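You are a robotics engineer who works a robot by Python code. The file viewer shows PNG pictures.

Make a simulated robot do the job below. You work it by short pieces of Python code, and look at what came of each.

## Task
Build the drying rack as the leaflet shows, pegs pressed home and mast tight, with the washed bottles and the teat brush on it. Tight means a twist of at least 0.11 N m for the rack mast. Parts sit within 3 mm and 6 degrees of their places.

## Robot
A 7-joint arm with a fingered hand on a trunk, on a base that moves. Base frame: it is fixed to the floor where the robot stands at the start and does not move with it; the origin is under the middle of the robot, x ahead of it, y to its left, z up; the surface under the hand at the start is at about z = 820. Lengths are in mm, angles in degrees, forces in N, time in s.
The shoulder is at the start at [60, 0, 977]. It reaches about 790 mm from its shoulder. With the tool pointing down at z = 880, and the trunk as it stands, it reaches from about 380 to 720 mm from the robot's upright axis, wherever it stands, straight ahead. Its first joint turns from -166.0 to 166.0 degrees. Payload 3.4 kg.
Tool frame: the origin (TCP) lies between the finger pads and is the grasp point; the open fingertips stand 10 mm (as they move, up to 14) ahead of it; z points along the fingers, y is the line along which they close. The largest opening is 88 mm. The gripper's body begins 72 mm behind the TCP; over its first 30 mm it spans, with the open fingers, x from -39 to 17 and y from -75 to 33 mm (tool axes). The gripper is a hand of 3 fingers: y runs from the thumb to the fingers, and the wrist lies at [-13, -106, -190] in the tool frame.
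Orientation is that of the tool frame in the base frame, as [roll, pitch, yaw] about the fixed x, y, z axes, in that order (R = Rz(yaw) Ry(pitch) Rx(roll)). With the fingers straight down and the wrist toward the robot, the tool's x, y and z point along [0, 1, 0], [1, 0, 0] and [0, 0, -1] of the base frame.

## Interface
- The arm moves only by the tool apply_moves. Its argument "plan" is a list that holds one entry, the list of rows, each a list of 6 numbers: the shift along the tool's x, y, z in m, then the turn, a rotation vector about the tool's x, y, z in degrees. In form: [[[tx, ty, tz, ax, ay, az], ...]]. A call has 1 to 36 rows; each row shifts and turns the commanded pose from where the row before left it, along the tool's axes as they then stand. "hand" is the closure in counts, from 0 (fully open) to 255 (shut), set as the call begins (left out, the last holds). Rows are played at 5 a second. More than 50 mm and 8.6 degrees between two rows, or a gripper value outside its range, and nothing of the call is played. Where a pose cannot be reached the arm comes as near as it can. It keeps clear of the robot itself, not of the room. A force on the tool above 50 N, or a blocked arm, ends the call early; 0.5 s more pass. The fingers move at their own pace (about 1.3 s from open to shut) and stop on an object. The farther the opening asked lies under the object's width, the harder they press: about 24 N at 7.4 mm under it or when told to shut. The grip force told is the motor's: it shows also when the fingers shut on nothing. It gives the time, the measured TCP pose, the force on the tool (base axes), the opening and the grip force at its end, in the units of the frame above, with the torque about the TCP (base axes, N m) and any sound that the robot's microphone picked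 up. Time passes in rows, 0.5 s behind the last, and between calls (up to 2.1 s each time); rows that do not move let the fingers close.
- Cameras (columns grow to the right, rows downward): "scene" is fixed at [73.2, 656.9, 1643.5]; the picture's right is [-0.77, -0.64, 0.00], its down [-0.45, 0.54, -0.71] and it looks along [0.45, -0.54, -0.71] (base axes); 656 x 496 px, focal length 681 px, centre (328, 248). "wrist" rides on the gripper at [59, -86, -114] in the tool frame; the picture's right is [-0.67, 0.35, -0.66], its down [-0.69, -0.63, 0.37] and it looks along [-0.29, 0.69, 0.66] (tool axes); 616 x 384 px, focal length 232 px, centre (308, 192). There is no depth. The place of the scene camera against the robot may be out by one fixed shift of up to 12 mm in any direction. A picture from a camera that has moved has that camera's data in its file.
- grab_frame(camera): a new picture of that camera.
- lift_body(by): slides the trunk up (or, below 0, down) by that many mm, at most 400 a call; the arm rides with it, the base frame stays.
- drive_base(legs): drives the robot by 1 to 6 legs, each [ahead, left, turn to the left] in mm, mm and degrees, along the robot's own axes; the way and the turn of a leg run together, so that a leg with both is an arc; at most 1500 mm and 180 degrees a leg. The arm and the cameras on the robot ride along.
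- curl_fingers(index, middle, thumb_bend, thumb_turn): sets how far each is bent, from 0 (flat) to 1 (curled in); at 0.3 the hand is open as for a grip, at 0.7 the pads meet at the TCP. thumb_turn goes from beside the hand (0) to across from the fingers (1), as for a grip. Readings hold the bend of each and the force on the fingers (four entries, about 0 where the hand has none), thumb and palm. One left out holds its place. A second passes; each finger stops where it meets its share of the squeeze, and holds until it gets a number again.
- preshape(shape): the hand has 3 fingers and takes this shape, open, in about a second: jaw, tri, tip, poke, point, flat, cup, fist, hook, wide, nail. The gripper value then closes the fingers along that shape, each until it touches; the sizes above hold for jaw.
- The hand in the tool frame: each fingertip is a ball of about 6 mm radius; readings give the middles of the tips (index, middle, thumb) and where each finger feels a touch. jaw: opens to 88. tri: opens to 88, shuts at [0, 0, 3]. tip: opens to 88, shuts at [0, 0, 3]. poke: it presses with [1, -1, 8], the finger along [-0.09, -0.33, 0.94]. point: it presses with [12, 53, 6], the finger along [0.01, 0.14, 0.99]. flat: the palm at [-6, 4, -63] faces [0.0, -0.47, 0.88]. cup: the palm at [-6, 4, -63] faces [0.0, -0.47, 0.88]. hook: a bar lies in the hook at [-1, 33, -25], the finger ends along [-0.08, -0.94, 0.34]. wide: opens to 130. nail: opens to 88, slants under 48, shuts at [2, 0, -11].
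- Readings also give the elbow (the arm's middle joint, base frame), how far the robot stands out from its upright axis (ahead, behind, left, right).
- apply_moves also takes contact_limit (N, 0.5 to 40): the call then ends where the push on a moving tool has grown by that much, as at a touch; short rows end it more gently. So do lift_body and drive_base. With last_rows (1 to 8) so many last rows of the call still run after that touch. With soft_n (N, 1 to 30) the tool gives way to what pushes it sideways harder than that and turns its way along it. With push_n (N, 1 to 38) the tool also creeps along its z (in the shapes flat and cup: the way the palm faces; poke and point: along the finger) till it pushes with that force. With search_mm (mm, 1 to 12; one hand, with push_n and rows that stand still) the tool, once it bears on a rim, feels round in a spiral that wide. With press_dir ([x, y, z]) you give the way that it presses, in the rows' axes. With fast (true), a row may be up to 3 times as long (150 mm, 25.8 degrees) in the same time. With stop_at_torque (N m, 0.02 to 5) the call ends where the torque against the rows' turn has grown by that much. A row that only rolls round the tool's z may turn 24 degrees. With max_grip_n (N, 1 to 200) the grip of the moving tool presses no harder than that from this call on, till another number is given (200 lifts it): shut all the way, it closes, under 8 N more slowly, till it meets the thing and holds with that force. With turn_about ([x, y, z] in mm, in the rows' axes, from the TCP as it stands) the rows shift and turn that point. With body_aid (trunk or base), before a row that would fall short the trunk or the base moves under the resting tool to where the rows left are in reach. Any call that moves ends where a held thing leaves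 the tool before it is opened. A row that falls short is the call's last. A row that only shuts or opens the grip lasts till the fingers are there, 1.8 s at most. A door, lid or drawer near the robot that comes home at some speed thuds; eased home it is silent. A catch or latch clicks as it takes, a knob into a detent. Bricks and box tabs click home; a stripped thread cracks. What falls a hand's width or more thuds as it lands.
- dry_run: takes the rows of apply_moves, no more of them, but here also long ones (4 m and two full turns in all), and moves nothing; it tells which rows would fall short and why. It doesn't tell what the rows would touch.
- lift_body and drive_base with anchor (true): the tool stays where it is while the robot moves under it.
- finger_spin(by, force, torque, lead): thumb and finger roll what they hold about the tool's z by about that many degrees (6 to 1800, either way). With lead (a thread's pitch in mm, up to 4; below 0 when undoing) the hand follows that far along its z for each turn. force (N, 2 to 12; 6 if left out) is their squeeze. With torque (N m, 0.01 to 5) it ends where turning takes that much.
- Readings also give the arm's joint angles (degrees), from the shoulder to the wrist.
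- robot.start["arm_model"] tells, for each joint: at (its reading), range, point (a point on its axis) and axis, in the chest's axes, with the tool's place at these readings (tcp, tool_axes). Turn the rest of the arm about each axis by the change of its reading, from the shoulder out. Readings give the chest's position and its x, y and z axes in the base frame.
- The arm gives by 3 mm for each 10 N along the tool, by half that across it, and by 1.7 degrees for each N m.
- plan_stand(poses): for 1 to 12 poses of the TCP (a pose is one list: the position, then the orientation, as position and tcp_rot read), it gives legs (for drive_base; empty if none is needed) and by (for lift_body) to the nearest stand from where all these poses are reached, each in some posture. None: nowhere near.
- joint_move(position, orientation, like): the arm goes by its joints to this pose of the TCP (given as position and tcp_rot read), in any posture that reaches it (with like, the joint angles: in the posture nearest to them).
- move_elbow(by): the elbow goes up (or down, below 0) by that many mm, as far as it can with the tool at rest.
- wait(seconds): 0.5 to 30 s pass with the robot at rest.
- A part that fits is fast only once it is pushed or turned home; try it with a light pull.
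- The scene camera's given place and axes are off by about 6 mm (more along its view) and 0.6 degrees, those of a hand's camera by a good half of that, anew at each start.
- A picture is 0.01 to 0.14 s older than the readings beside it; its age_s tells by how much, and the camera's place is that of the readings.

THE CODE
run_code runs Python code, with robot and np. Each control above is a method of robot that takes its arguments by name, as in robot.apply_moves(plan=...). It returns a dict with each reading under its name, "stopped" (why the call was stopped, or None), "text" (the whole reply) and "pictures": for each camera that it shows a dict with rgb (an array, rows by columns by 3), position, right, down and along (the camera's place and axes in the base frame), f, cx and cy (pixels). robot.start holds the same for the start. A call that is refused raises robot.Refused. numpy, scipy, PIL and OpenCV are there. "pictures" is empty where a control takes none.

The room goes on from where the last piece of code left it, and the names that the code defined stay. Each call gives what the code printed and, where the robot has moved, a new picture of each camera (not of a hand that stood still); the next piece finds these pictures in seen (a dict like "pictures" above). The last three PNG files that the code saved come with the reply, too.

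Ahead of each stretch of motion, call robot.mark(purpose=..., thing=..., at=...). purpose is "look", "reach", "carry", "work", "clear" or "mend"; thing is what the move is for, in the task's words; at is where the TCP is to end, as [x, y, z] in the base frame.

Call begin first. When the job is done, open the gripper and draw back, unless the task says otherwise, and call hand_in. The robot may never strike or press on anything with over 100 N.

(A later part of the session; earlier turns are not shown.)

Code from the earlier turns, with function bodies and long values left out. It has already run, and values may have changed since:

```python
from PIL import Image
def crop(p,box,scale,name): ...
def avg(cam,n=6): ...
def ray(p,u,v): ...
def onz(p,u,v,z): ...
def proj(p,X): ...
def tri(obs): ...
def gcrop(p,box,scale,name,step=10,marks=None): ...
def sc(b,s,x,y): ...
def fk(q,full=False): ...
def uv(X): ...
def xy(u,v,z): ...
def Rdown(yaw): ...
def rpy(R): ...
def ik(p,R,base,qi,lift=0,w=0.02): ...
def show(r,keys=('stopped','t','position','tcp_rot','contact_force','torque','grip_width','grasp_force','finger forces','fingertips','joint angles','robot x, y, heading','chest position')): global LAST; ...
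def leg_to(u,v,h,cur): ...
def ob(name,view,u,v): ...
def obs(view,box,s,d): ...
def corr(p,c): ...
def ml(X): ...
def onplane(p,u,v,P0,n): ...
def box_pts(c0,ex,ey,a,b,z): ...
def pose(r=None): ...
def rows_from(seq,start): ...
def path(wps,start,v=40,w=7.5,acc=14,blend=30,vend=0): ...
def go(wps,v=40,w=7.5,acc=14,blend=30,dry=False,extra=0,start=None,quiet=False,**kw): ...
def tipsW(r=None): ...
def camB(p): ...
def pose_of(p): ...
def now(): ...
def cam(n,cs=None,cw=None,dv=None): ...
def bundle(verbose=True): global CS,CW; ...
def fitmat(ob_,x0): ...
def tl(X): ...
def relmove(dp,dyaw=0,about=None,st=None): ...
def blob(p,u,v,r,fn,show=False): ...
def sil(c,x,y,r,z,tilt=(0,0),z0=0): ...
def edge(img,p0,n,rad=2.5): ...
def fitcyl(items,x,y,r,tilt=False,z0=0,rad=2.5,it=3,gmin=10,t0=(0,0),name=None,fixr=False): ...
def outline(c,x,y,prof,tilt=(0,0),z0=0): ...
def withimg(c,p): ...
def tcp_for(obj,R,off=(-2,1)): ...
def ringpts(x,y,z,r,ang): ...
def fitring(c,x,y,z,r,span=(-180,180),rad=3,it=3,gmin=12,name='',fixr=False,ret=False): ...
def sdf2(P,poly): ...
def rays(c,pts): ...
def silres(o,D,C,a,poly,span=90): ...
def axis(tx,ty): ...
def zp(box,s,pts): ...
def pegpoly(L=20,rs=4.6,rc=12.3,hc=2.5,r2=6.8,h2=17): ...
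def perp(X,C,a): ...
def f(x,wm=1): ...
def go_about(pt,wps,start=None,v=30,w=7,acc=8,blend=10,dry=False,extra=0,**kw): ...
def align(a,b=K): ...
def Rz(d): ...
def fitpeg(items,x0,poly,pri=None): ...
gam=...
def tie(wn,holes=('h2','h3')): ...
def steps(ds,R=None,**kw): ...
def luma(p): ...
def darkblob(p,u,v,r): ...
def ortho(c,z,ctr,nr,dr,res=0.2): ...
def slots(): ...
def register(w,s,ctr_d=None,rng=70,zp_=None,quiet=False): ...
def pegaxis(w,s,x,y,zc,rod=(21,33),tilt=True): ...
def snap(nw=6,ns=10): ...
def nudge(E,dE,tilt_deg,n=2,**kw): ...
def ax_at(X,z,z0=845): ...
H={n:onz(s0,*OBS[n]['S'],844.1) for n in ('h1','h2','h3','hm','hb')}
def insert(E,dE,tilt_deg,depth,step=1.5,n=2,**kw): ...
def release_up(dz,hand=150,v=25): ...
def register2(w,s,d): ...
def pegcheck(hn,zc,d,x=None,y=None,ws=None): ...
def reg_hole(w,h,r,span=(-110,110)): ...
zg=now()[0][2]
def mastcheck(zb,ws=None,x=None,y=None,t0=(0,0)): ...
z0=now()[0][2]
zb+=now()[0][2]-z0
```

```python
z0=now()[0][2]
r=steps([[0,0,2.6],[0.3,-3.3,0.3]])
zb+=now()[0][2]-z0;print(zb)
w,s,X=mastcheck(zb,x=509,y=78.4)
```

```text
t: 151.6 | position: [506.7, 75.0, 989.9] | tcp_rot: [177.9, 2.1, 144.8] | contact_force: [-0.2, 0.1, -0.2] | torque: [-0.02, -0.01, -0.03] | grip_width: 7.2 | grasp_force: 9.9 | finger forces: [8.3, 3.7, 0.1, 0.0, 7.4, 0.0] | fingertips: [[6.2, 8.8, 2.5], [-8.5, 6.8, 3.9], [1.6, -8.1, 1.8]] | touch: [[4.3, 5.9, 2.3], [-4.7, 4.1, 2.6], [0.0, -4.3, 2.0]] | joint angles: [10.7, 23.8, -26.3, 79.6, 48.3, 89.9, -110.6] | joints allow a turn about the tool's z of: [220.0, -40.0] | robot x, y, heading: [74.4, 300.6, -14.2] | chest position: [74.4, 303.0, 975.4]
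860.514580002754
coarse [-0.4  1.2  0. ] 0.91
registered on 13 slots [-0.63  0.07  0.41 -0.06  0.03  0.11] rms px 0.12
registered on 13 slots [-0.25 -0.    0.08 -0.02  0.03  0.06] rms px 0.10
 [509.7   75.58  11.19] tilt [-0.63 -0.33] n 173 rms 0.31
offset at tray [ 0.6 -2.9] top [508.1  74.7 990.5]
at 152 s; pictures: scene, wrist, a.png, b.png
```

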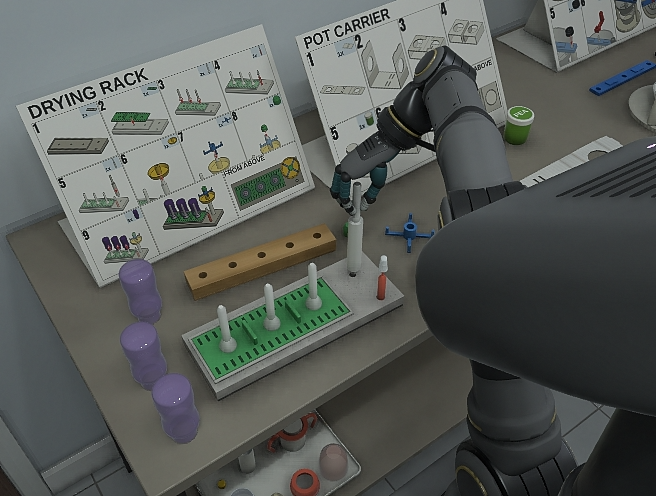

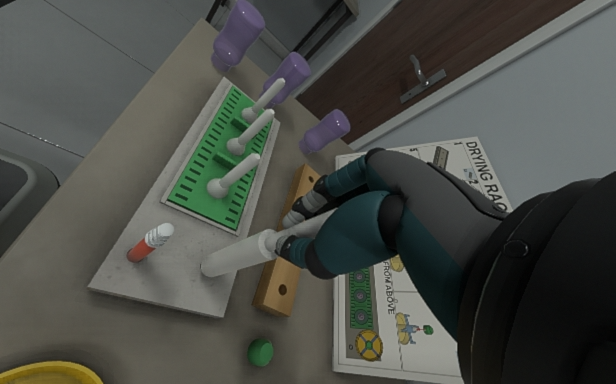

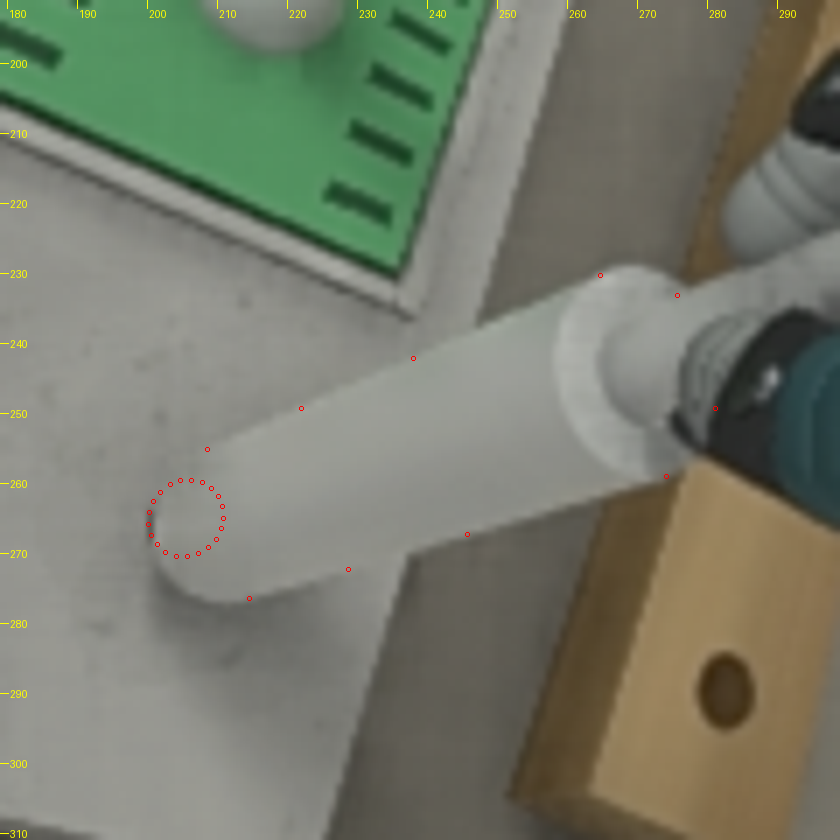

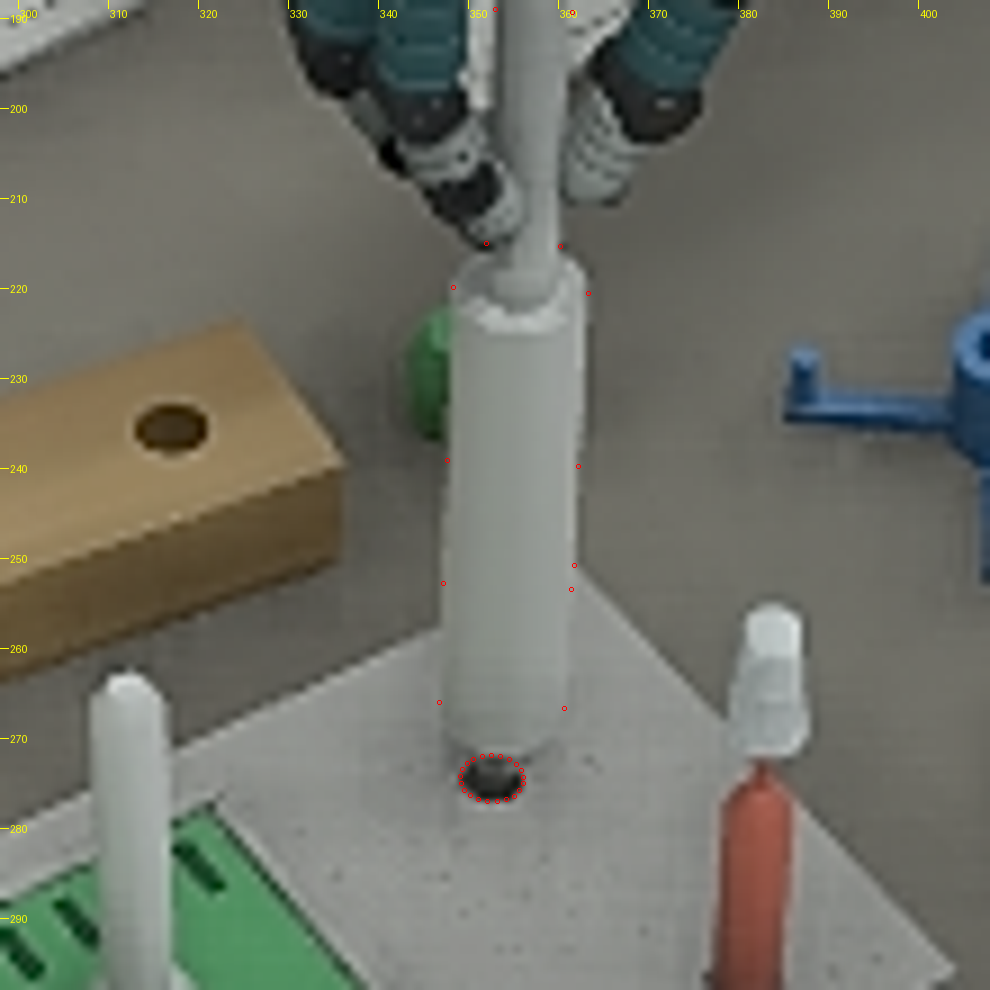

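```python
z0=now()[0][2]
r=steps([[-0.1,0.8,-0.3],[-0.1,1.3,-0.4],[0,1.0,-0.4],[0,0,-0.4],[0,0,-0.5]]+[[0,0,-1.0]]*3+[[0,0,-1.4]]*5,contact_limit=3.5)
zb+=now()[0][2]-z0;print(zb)
w,s,X=mastcheck(zb,x=509,y=78.4)
```

```text
t: 154.0 | position: [506.2, 78.9, 987.1] | tcp_rot: [177.9, 2.1, 144.8] | contact_force: [0.3, -0.1, 0.8] | torque: [0.03, -0.02, 0.01] | grip_width: 7.0 | grasp_force: 10.0 | finger forces: [8.9, 5.0, 0.0, 0.1, 7.1, 0.0] | fingertips: [[3.4, 8.9, 3.7], [-8.5, 6.8, 3.9], [1.7, -9.7, 2.1]] | touch: [[1.7, 5.8, 2.9], [-6.0, 4.6, 3.0], [0.1, -4.0, 2.6]] | joint angles: [10.4, 23.3, -26.1, 80.6, 48.1, 89.2, -110.6] | joints allow a turn about the tool's z of: [220.0, -40.0] | robot x, y, heading: [74.4, 300.6, -14.2] | chest position: [74.4, 303.0, 975.3] | stopped in row 10: the force on the tool changed by as much as was asked; the commanded pose now lies on the row's line, as far along as the tool got
857.3651967109367
coarse [0.1 2.1 0. ] 0.91
registered on 13 slots [-0.31  0.03  0.03 -0.02  0.03  0.05] rms px 0.08
registered on 13 slots [-0.19  0.04 -0.01 -0.    0.03  0.02] rms px 0.08
 [509.    81.15  11.17] tilt [ 0.01 -1.6 ] n 173 rms 0.24
offset at tray [-0.1  2.7] top [509.   77.2 987.4]
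at 154 s; pictures: scene, wrist, a.png, b.png
```

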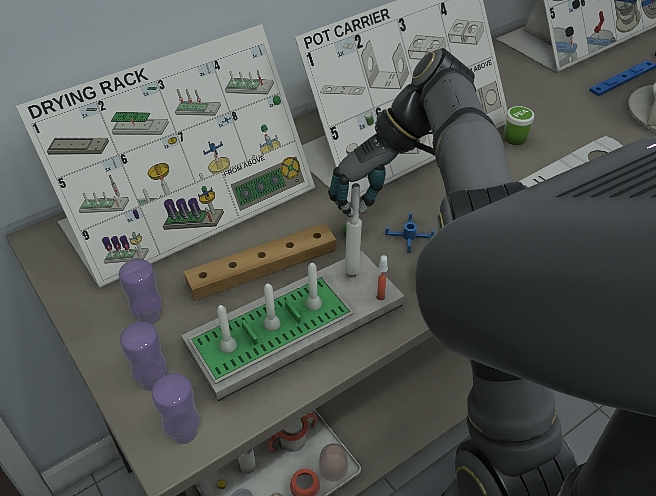

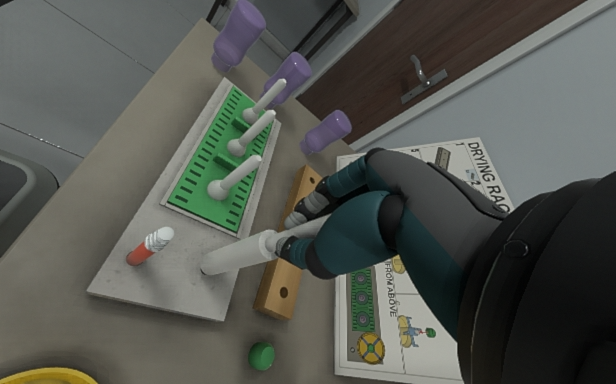

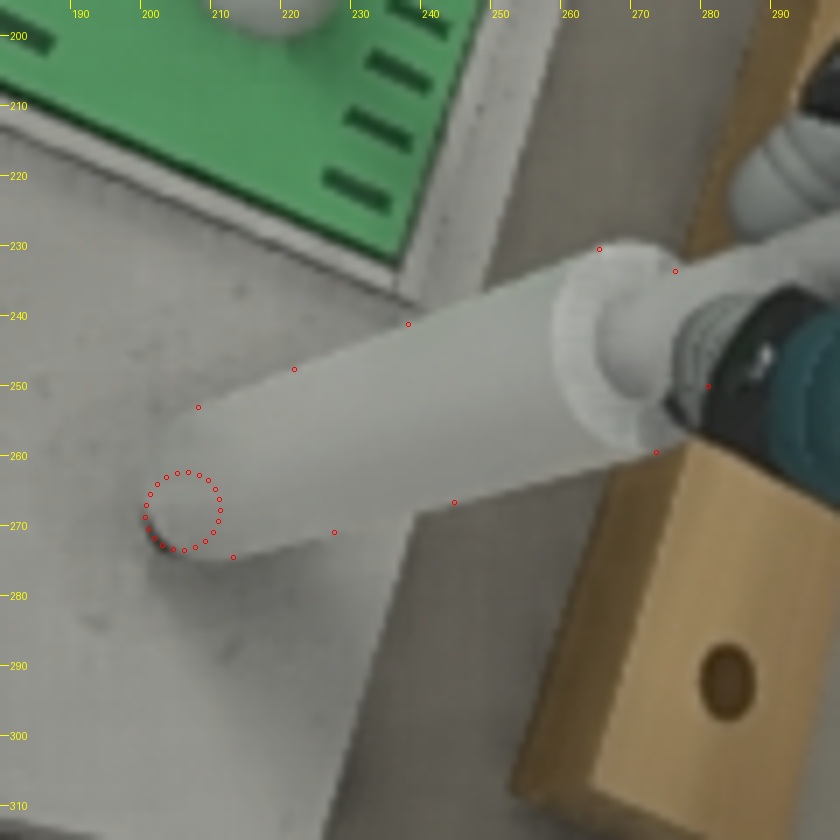

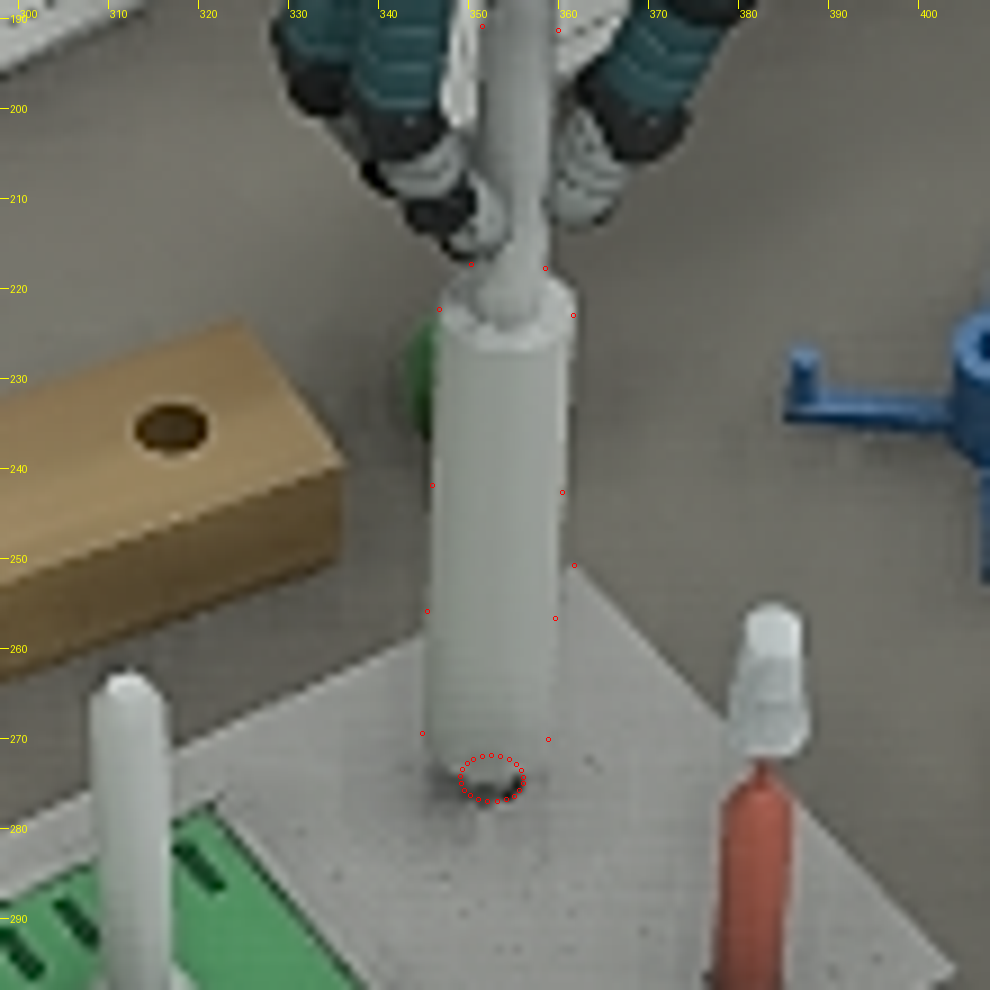

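```python
z0=now()[0][2]
r=steps([[-0.5,0,1.7],[0,0,0]])
zb+=now()[0][2]-z0;print(zb)
w,s,X=mastcheck(zb,x=509,y=78.4)
h=H['hm'];u,v=proj(s,h).astype(int)
gcrop(gam(s,0.8),(u-14,v-16,u+14,v+10),30,'c.png',marks=list(proj(s,ringpts(*h,5.6,np.arange(0,6.28,.3)))))
```

```text
t: 154.7 | position: [507.3, 80.5, 987.1] | tcp_rot: [177.9, 2.1, 144.8] | contact_force: [0.4, -0.3, -1.1] | torque: [0.0, 0.01, 0.01] | grip_width: 6.9 | grasp_force: 9.1 | finger forces: [8.4, 4.6, 0.1, 0.0, 6.7, 0.0] | fingertips: [[3.4, 8.9, 3.7], [-8.5, 6.8, 3.9], [1.7, -9.7, 2.1]] | touch: [[2.3, 6.5, 2.5], [-6.0, 4.6, 3.1], [0.0, -4.7, 2.6]] | joint angles: [10.3, 23.2, -26.1, 80.6, 48.1, 89.2, -110.6] | joints allow a turn about the tool's z of: [220.0, -40.0] | robot x, y, heading: [74.4, 300.6, -14.2] | chest position: [74.4, 303.0, 975.4]
857.6161703269554
coarse [0.1 1.3 0. ] 0.92
registered on 13 slots [-0.04  0.16 -0.16  0.01  0.04  0.02] rms px 0.09
registered on 13 slots [-0.15  0.08 -0.07  0.01  0.03  0.01] rms px 0.08
 [509.72  83.21  11.17] tilt [-0.35 -2.33] n 172 rms 0.27
offset at tray [0.7 4.8] top [508.9  77.4 987.6]
at 155 s; pictures: scene, wrist, a.png, b.png, c.png
```

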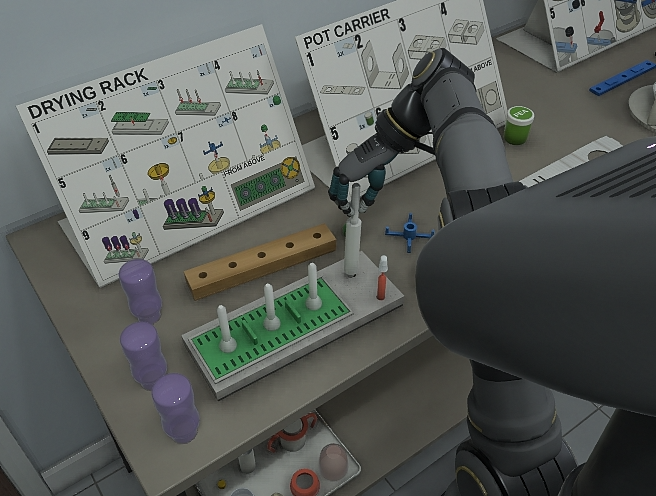

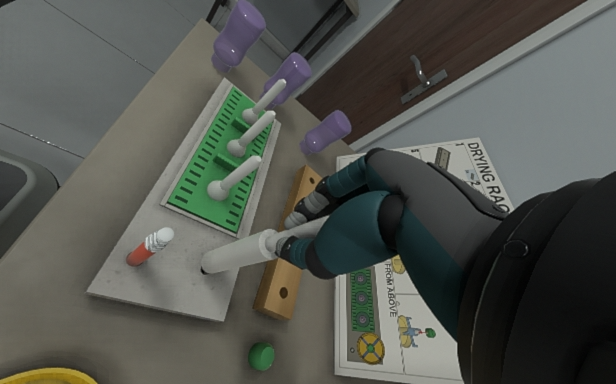

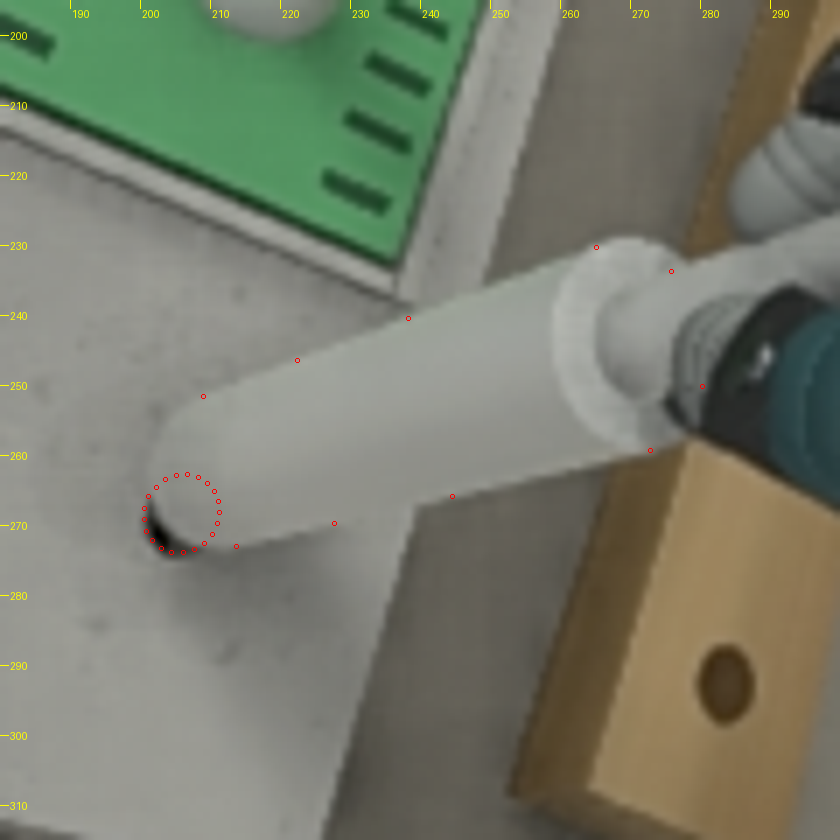

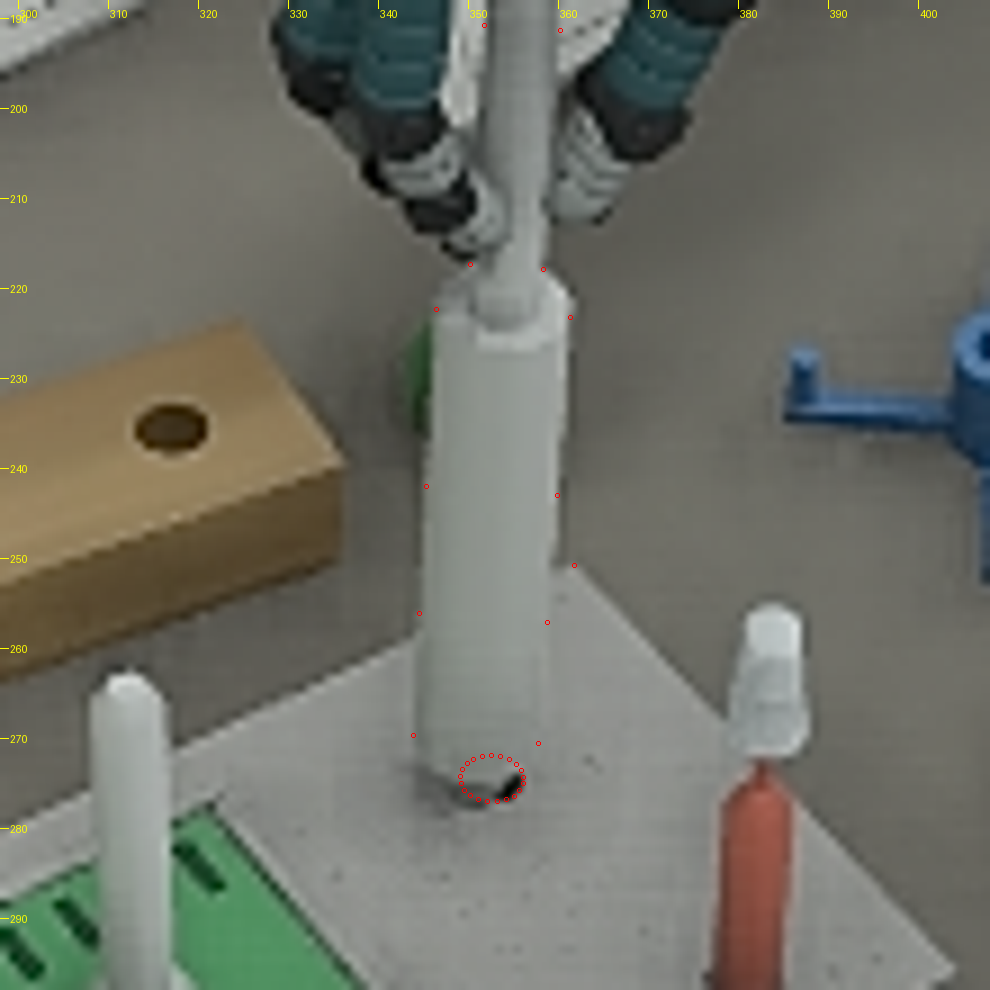

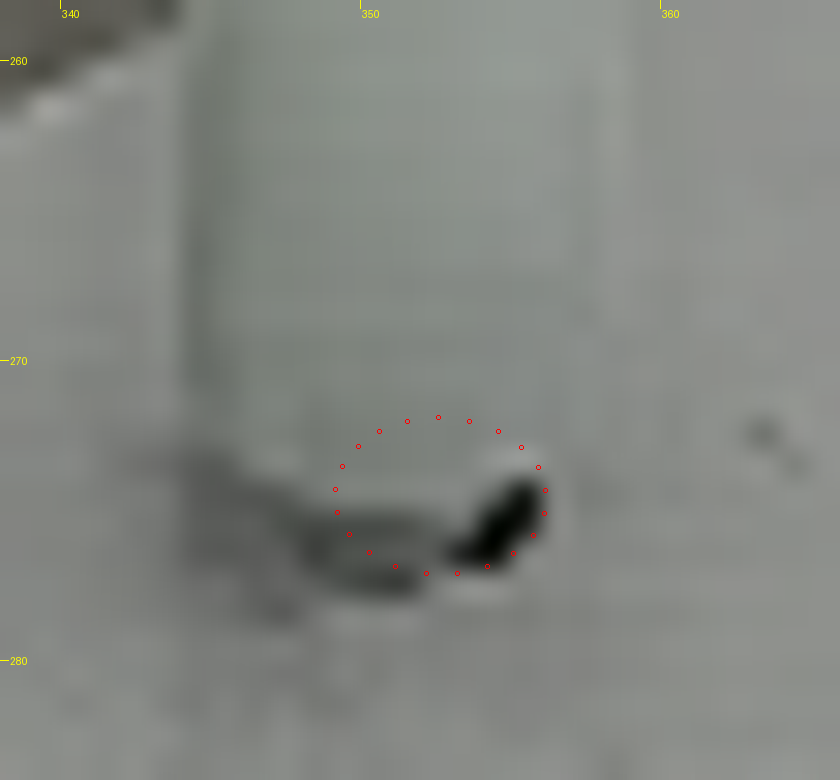

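```python
print(now())
print(zb, zg)
```

```text
(array([507.1,  79.5, 986.9]), array([[-0.8,  0.6,  0. ],
       [ 0.6,  0.8,  0. ],
       [-0. ,  0. , -1. ]]))
857.6161703269554 974.1674408292547
at 155 s; pictures: none, as the robot has not moved
```

```python
np.set_printoptions(precision=2,suppress=True)
w,s,X=mastcheck(zb,x=509,y=80)
Image.fromarray(np.vstack([np.pad(w['rgb'],((0,0),(0,40),(0,0))),s['rgb']])).resize((1312,1760),Image.BICUBIC).save('c.png')
print(LAST['text'])
```

```text
coarse [0.15 1.27 0.  ] 0.92
registered on 13 slots [-0.04  0.16 -0.17  0.01  0.04  0.01] rms px 0.09
registered on 13 slots [-0.16  0.08 -0.06  0.01  0.03  0.01] rms px 0.08
 [509.7   83.21  11.17] tilt [-0.33 -2.33] n 172 rms 0.27
offset at tray [0.63 4.76] top [508.87  77.42 987.62]
t: 154.7
position: [507.3, 80.5, 987.1]
tcp_rot: [177.9, 2.1, 144.8]
contact_force: [0.4, -0.3, -1.1]
torque: [0.0, 0.01, 0.01]
grip_width: 6.9
grasp_force: 9.1
shape: jaw
bend: [0.69, 0.69, 0.67, 1.0]
finger forces: [8.4, 4.6, 0.1, 0.0, 6.7, 0.0]
fingertips: [[3.4, 8.9, 3.7], [-8.5, 6.8, 3.9], [1.7, -9.7, 2.1]]
touch: [[2.3, 6.5, 2.5], [-6.0, 4.6, 3.1], [0.0, -4.7, 2.6]]
joint angles: [10.3, 23.2, -26.1, 80.6, 48.1, 89.2, -110.6]
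elbow: [244.7, 219.0, 1207.9]
joints allow a turn about the tool's z of: [220.0, -40.0]
trunk travel left (down, up): [-449.0, 141.0]
robot x, y, heading: [74.4, 300.6, -14.2]
stands out: [507.0, 256.0, 264.0, 279.0]
chest position: [74.4, 303.0, 975.4]
chest axes: [[0.9695, -0.245, 0.0002], [0.245, 0.9695, -0.0002], [-0.0001, 0.0003, 1.0]]
at 155 s; pictures: a.png, b.png, c.png
```

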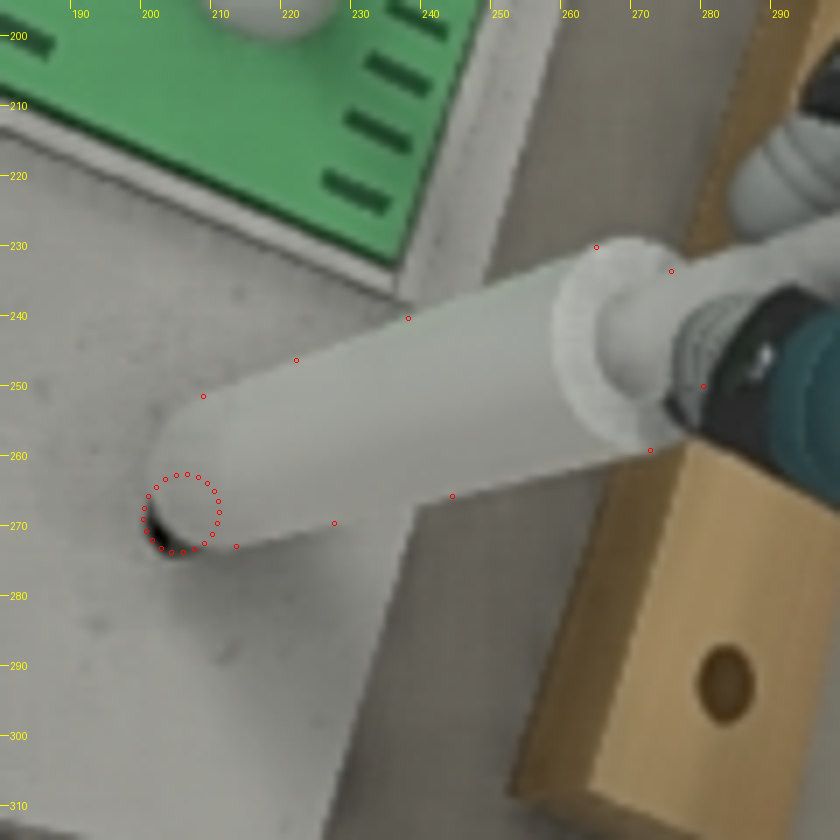

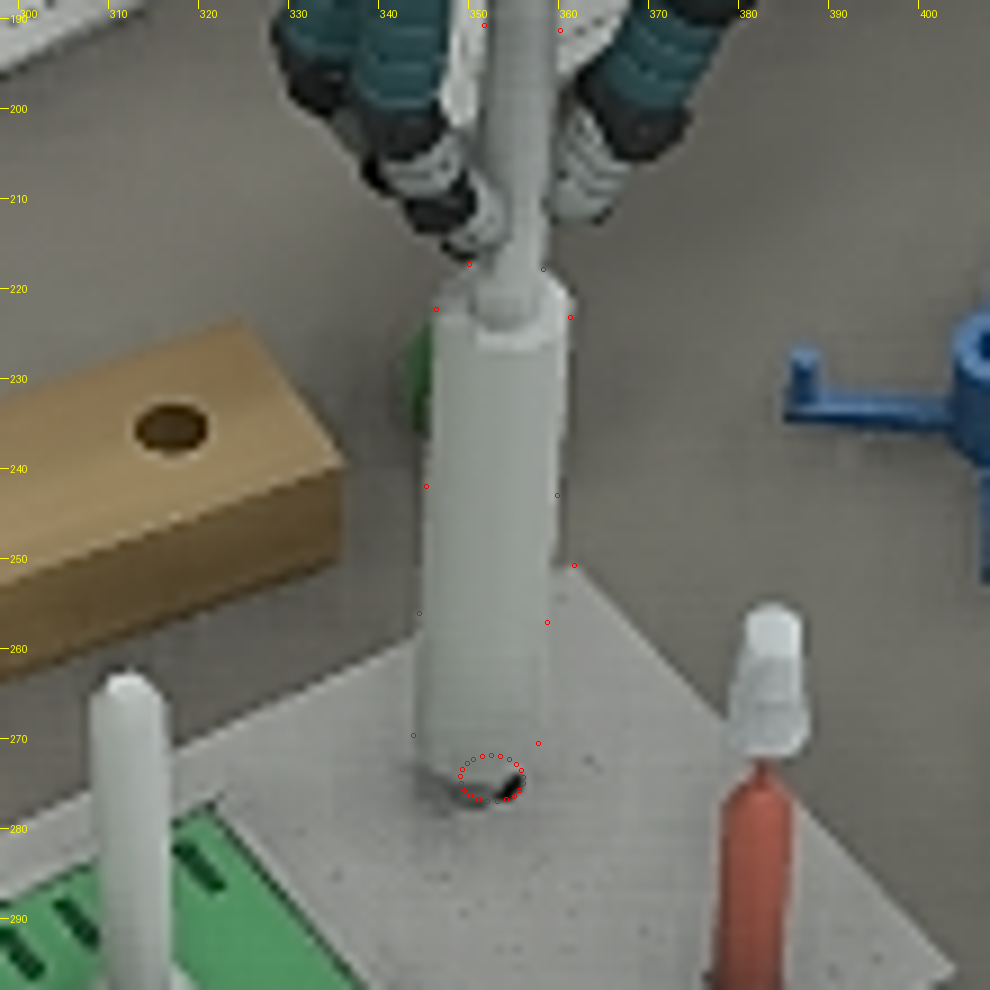

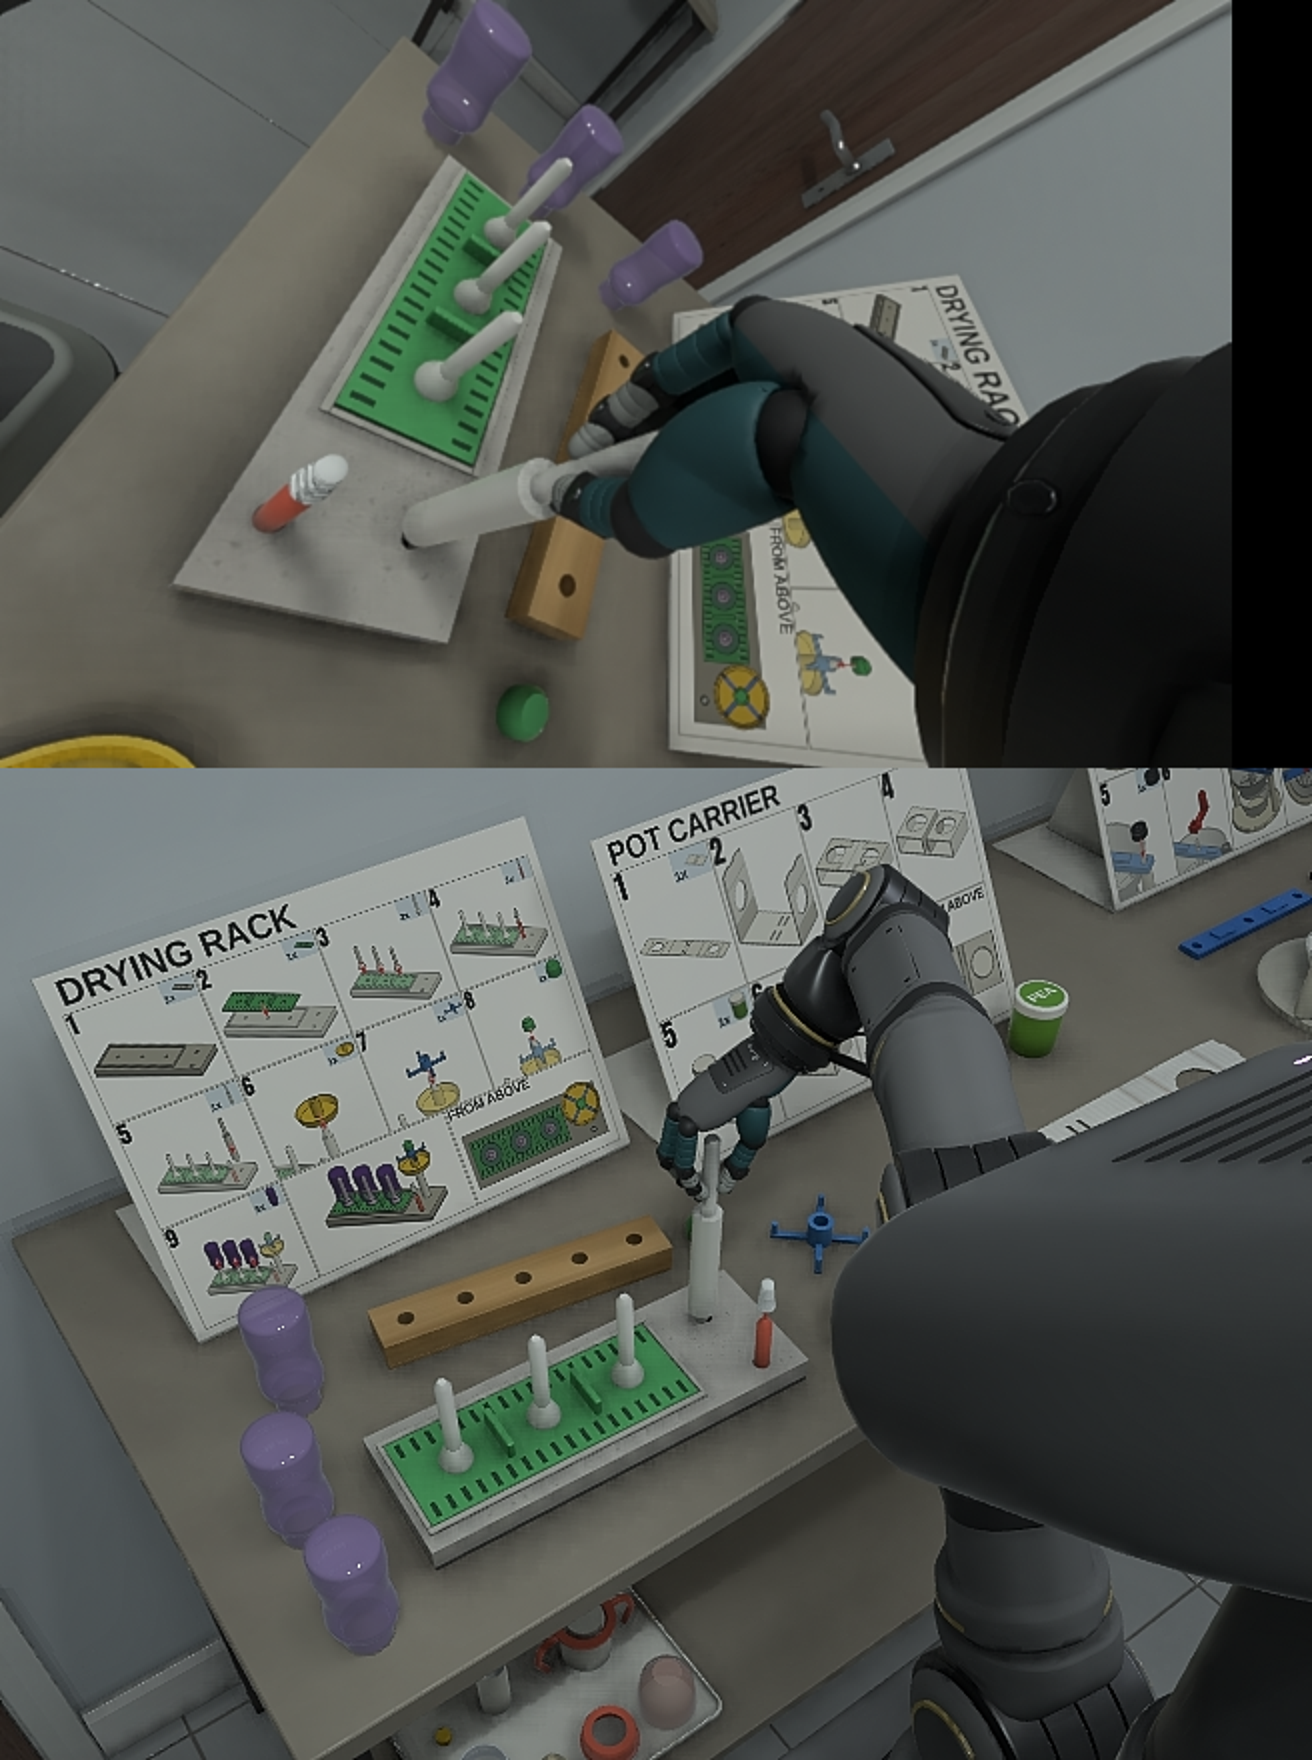

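```python
robot.mark(purpose='carry',thing='rack mast',at=[507,77,975])
p0,R0=now();print(R0[:,2])
r=steps([[0,-0.7,1.3],[0,-0.8,1.3]])
p1=now()[0];print(p1-p0);zb+=p1[2]-p0[2]
w,s,X=mastcheck(zb,x=509,y=80)
```

```text
[ 0.05  0.01 -1.  ]
t: 155.5 | position: [507.3, 78.0, 990.5] | tcp_rot: [177.9, 2.1, 144.8] | contact_force: [-0.2, 0.5, -0.9] | torque: [0.04, 0.0, -0.05] | grip_width: 6.9 | grasp_force: 8.8 | finger forces: [7.5, 3.9, 0.0, 0.1, 6.2, 0.0] | fingertips: [[4.6, 9.1, 2.9], [-8.5, 6.8, 3.9], [-0.2, -9.0, 2.2]] | touch: [[3.1, 6.8, 2.5], [-6.0, 5.0, 2.5], [-0.5, -4.2, 1.6]] | joint angles: [10.6, 23.5, -26.1, 79.7, 48.2, 89.8, -110.2] | joints allow a turn about the tool's z of: [220.0, -40.0] | robot x, y, heading: [74.4, 300.6, -14.2] | chest position: [74.4, 303.0, 975.4]
[-0.38 -1.81  2.85]
coarse [-1.67  1.33  0.  ] 0.93
registered on 13 slots [ 0.28  0.18 -1.07  0.01  0.03 -0.  ] rms px 0.08
registered on 13 slots [-0.    0.03 -0.23  0.01  0.02 -0.  ] rms px 0.08
 [509.37  81.81  11.17] tilt [ 0.07 -2.29] n 171 rms 0.23
offset at tray [0.3  3.36] top [509.55  75.98 990.47]
at 155 s; pictures: scene, wrist, a.png, b.png
```

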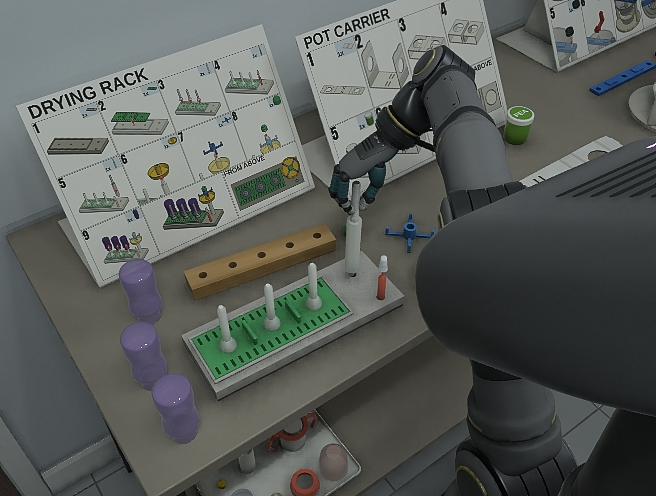

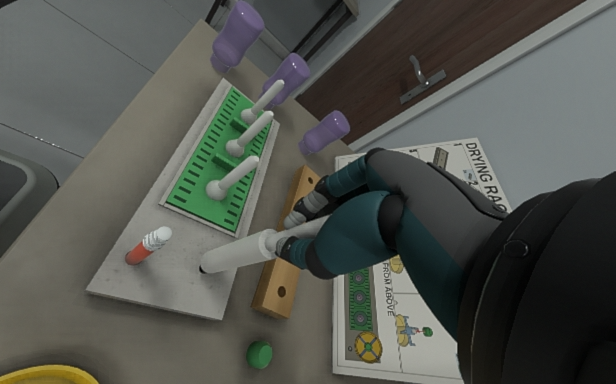

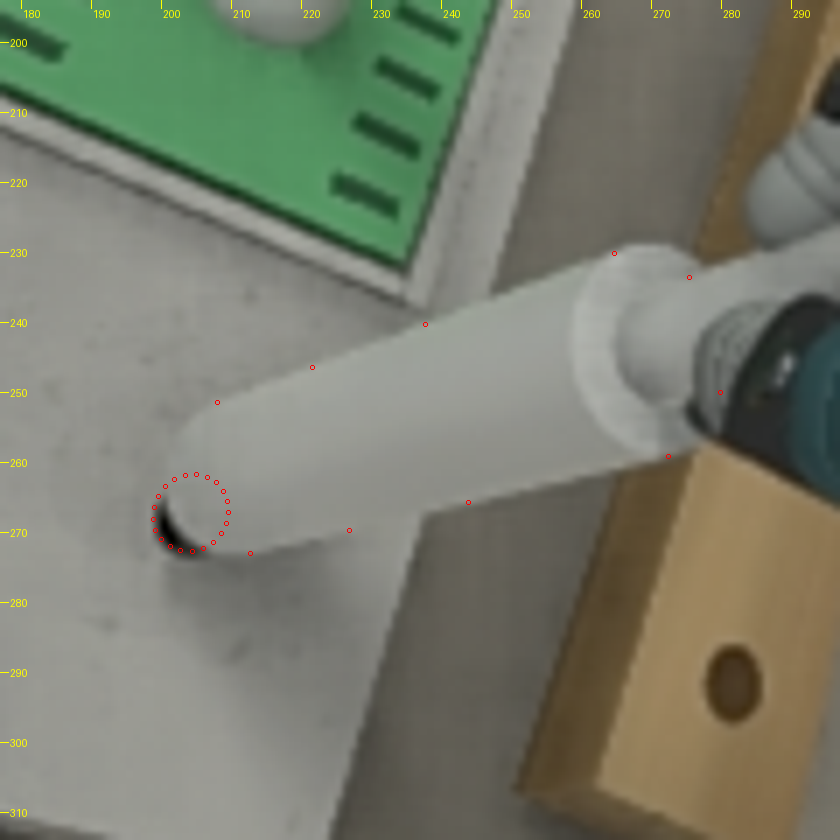

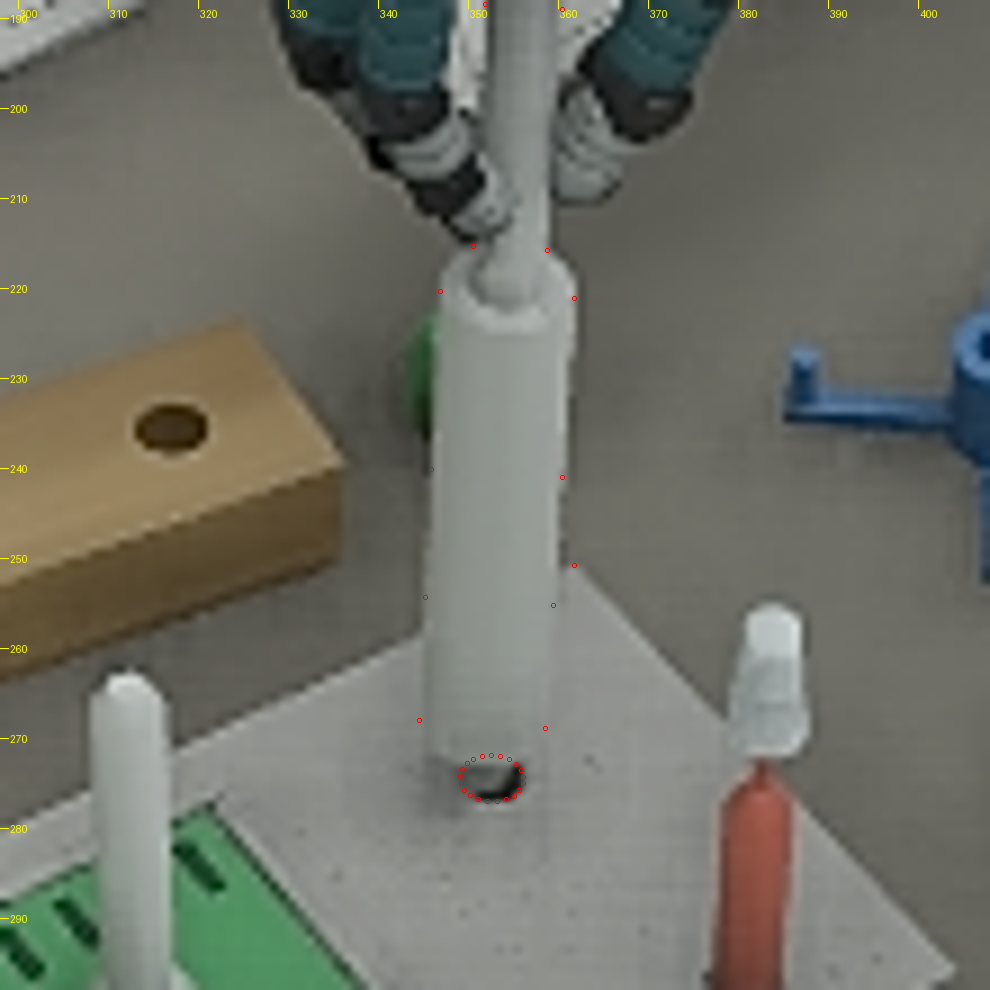

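```python
p0,R0=now()
r=steps([[0.05,-1.9,-0.2],[0.05,-1.9,-0.2]])
p1=now()[0];print(p1-p0);zb+=p1[2]-p0[2]
w,s,X=mastcheck(zb,x=509,y=78.4,t0=(0,-0.04))
```

```text
t: 156.2 | position: [508.8, 74.7, 989.3] | tcp_rot: [177.9, 2.1, 144.8] | contact_force: [-0.4, -0.2, -0.9] | torque: [0.02, -0.01, 0.01] | grip_width: 6.9 | grasp_force: 8.6 | finger forces: [7.5, 3.9, 0.0, 0.1, 6.2, 0.0] | fingertips: [[4.6, 9.1, 2.9], [-8.5, 6.8, 3.9], [-0.2, -9.0, 2.2]] | touch: [[3.3, 6.0, 2.6], [-6.3, 5.3, 2.8], [0.7, -4.5, 1.6]] | joint angles: [11.0, 24.1, -26.1, 78.9, 48.3, 90.2, -110.4] | joints allow a turn about the tool's z of: [220.0, -40.0] | robot x, y, heading: [74.4, 300.6, -14.2] | chest position: [74.4, 302.9, 975.4]
[ 1.16 -3.25 -0.32]
coarse [-0.17  1.9   0.  ] 0.91
registered on 13 slots [-0.05  0.13 -0.07 -0.01  0.02  0.02] rms px 0.10
registered on 13 slots [-0.09  0.01 -0.04 -0.    0.02  0.01] rms px 0.10
 [509.63  78.82  11.17] tilt [-0.11 -2.39] n 173 rms 0.24
offset at tray [0.56 0.37] top [509.36  72.75 990.15]
at 156 s; pictures: scene, wrist, a.png, b.png
```

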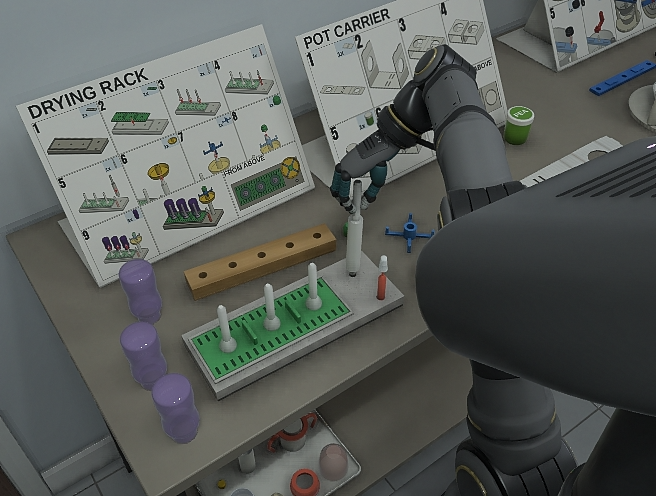

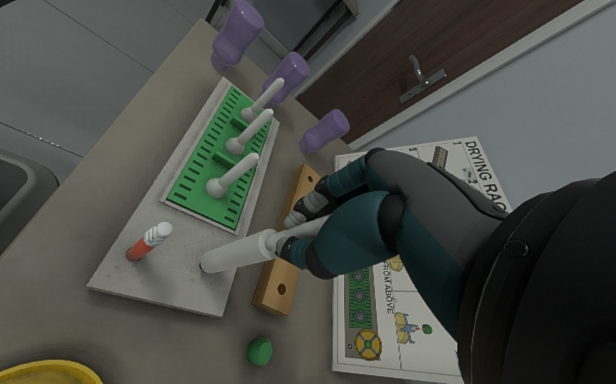

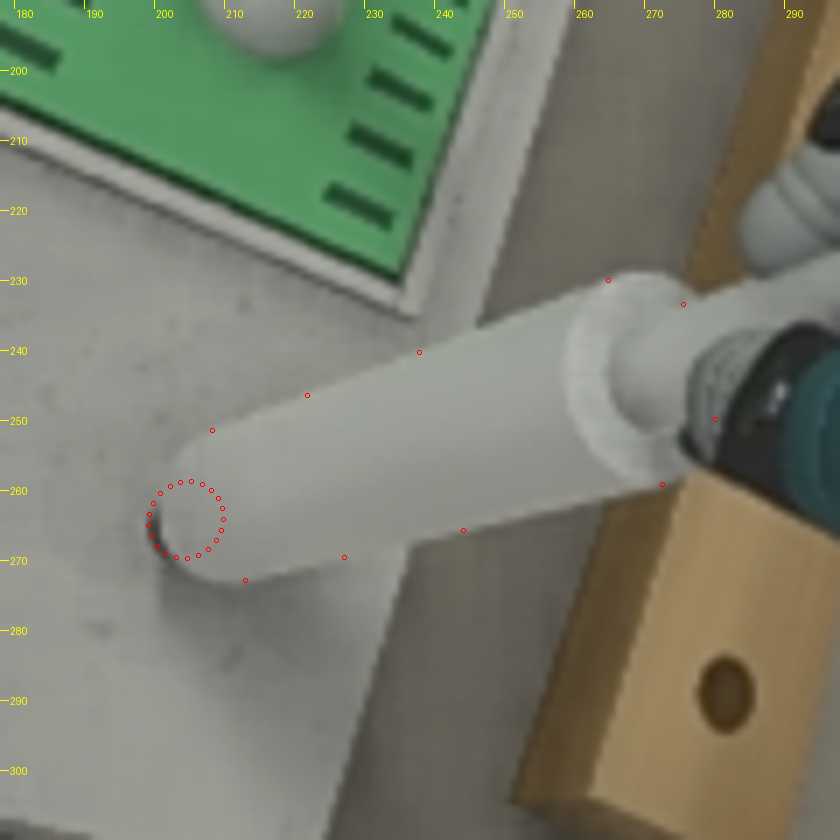

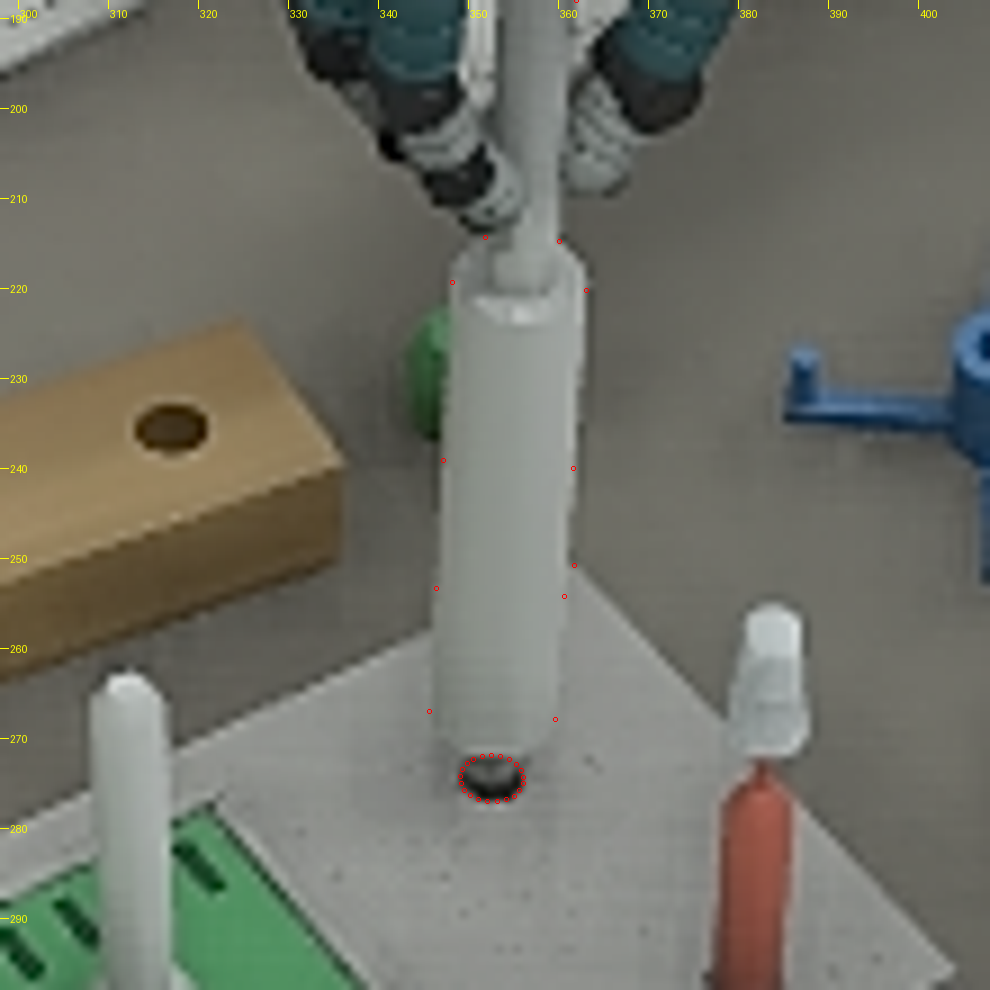

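```python
p0,R0=now()
r=steps([[0,-0.6,-1.5]]+[[0,0,-1.5]]*7,contact_limit=2.5)
p1=now()[0];print(p1-p0);zb+=p1[2]-p0[2];print('zb',zb)
w,s,X=mastcheck(zb,x=509,y=78.4,t0=(0,-0.04))
```

```text
t: 158.1 | position: [506.2, 76.3, 982.7] | tcp_rot: [177.6, 1.7, 145.2] | contact_force: [-1.6, 4.3, -2.1] | torque: [-0.02, -0.02, 0.04] | grip_width: 7.4 | grasp_force: 9.2 | finger forces: [8.1, 2.9, 0.0, 0.1, 4.6, 0.1] | fingertips: [[5.9, 10.9, 3.0], [-8.9, 8.2, 3.6], [1.2, -6.5, 0.4]] | touch: [[2.4, 9.2, 2.8], [-5.5, 6.0, 3.4], [0.1, -1.7, 1.8]] | joint angles: [11.3, 24.4, -25.7, 80.1, 48.5, 89.7, -111.4] | joints allow a turn about the tool's z of: [80.0, -40.0] | robot x, y, heading: [74.4, 300.6, -14.2] | chest position: [74.3, 303.5, 975.3] | stopped in row 7: the force on the tool changed by as much as was asked; the commanded pose now lies on the row's line, as far along as the tool got
[-1.78  1.25 -7.07]
zb 853.0855686000957
coarse [-0.33  1.42  0.  ] 0.91
registered on 13 slots [-0.24  0.14  0.2   0.   -0.   -0.01] rms px 0.09
registered on 13 slots [-0.06  0.02  0.06  0.01  0.01 -0.  ] rms px 0.09
 [509.91  77.21  11.14] tilt [-0.49 -0.29] n 174 rms 0.27
offset at tray [ 0.84 -1.23] top [508.72  76.51 983.09]
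at 158 s; pictures: scene, wrist, a.png, b.png
```

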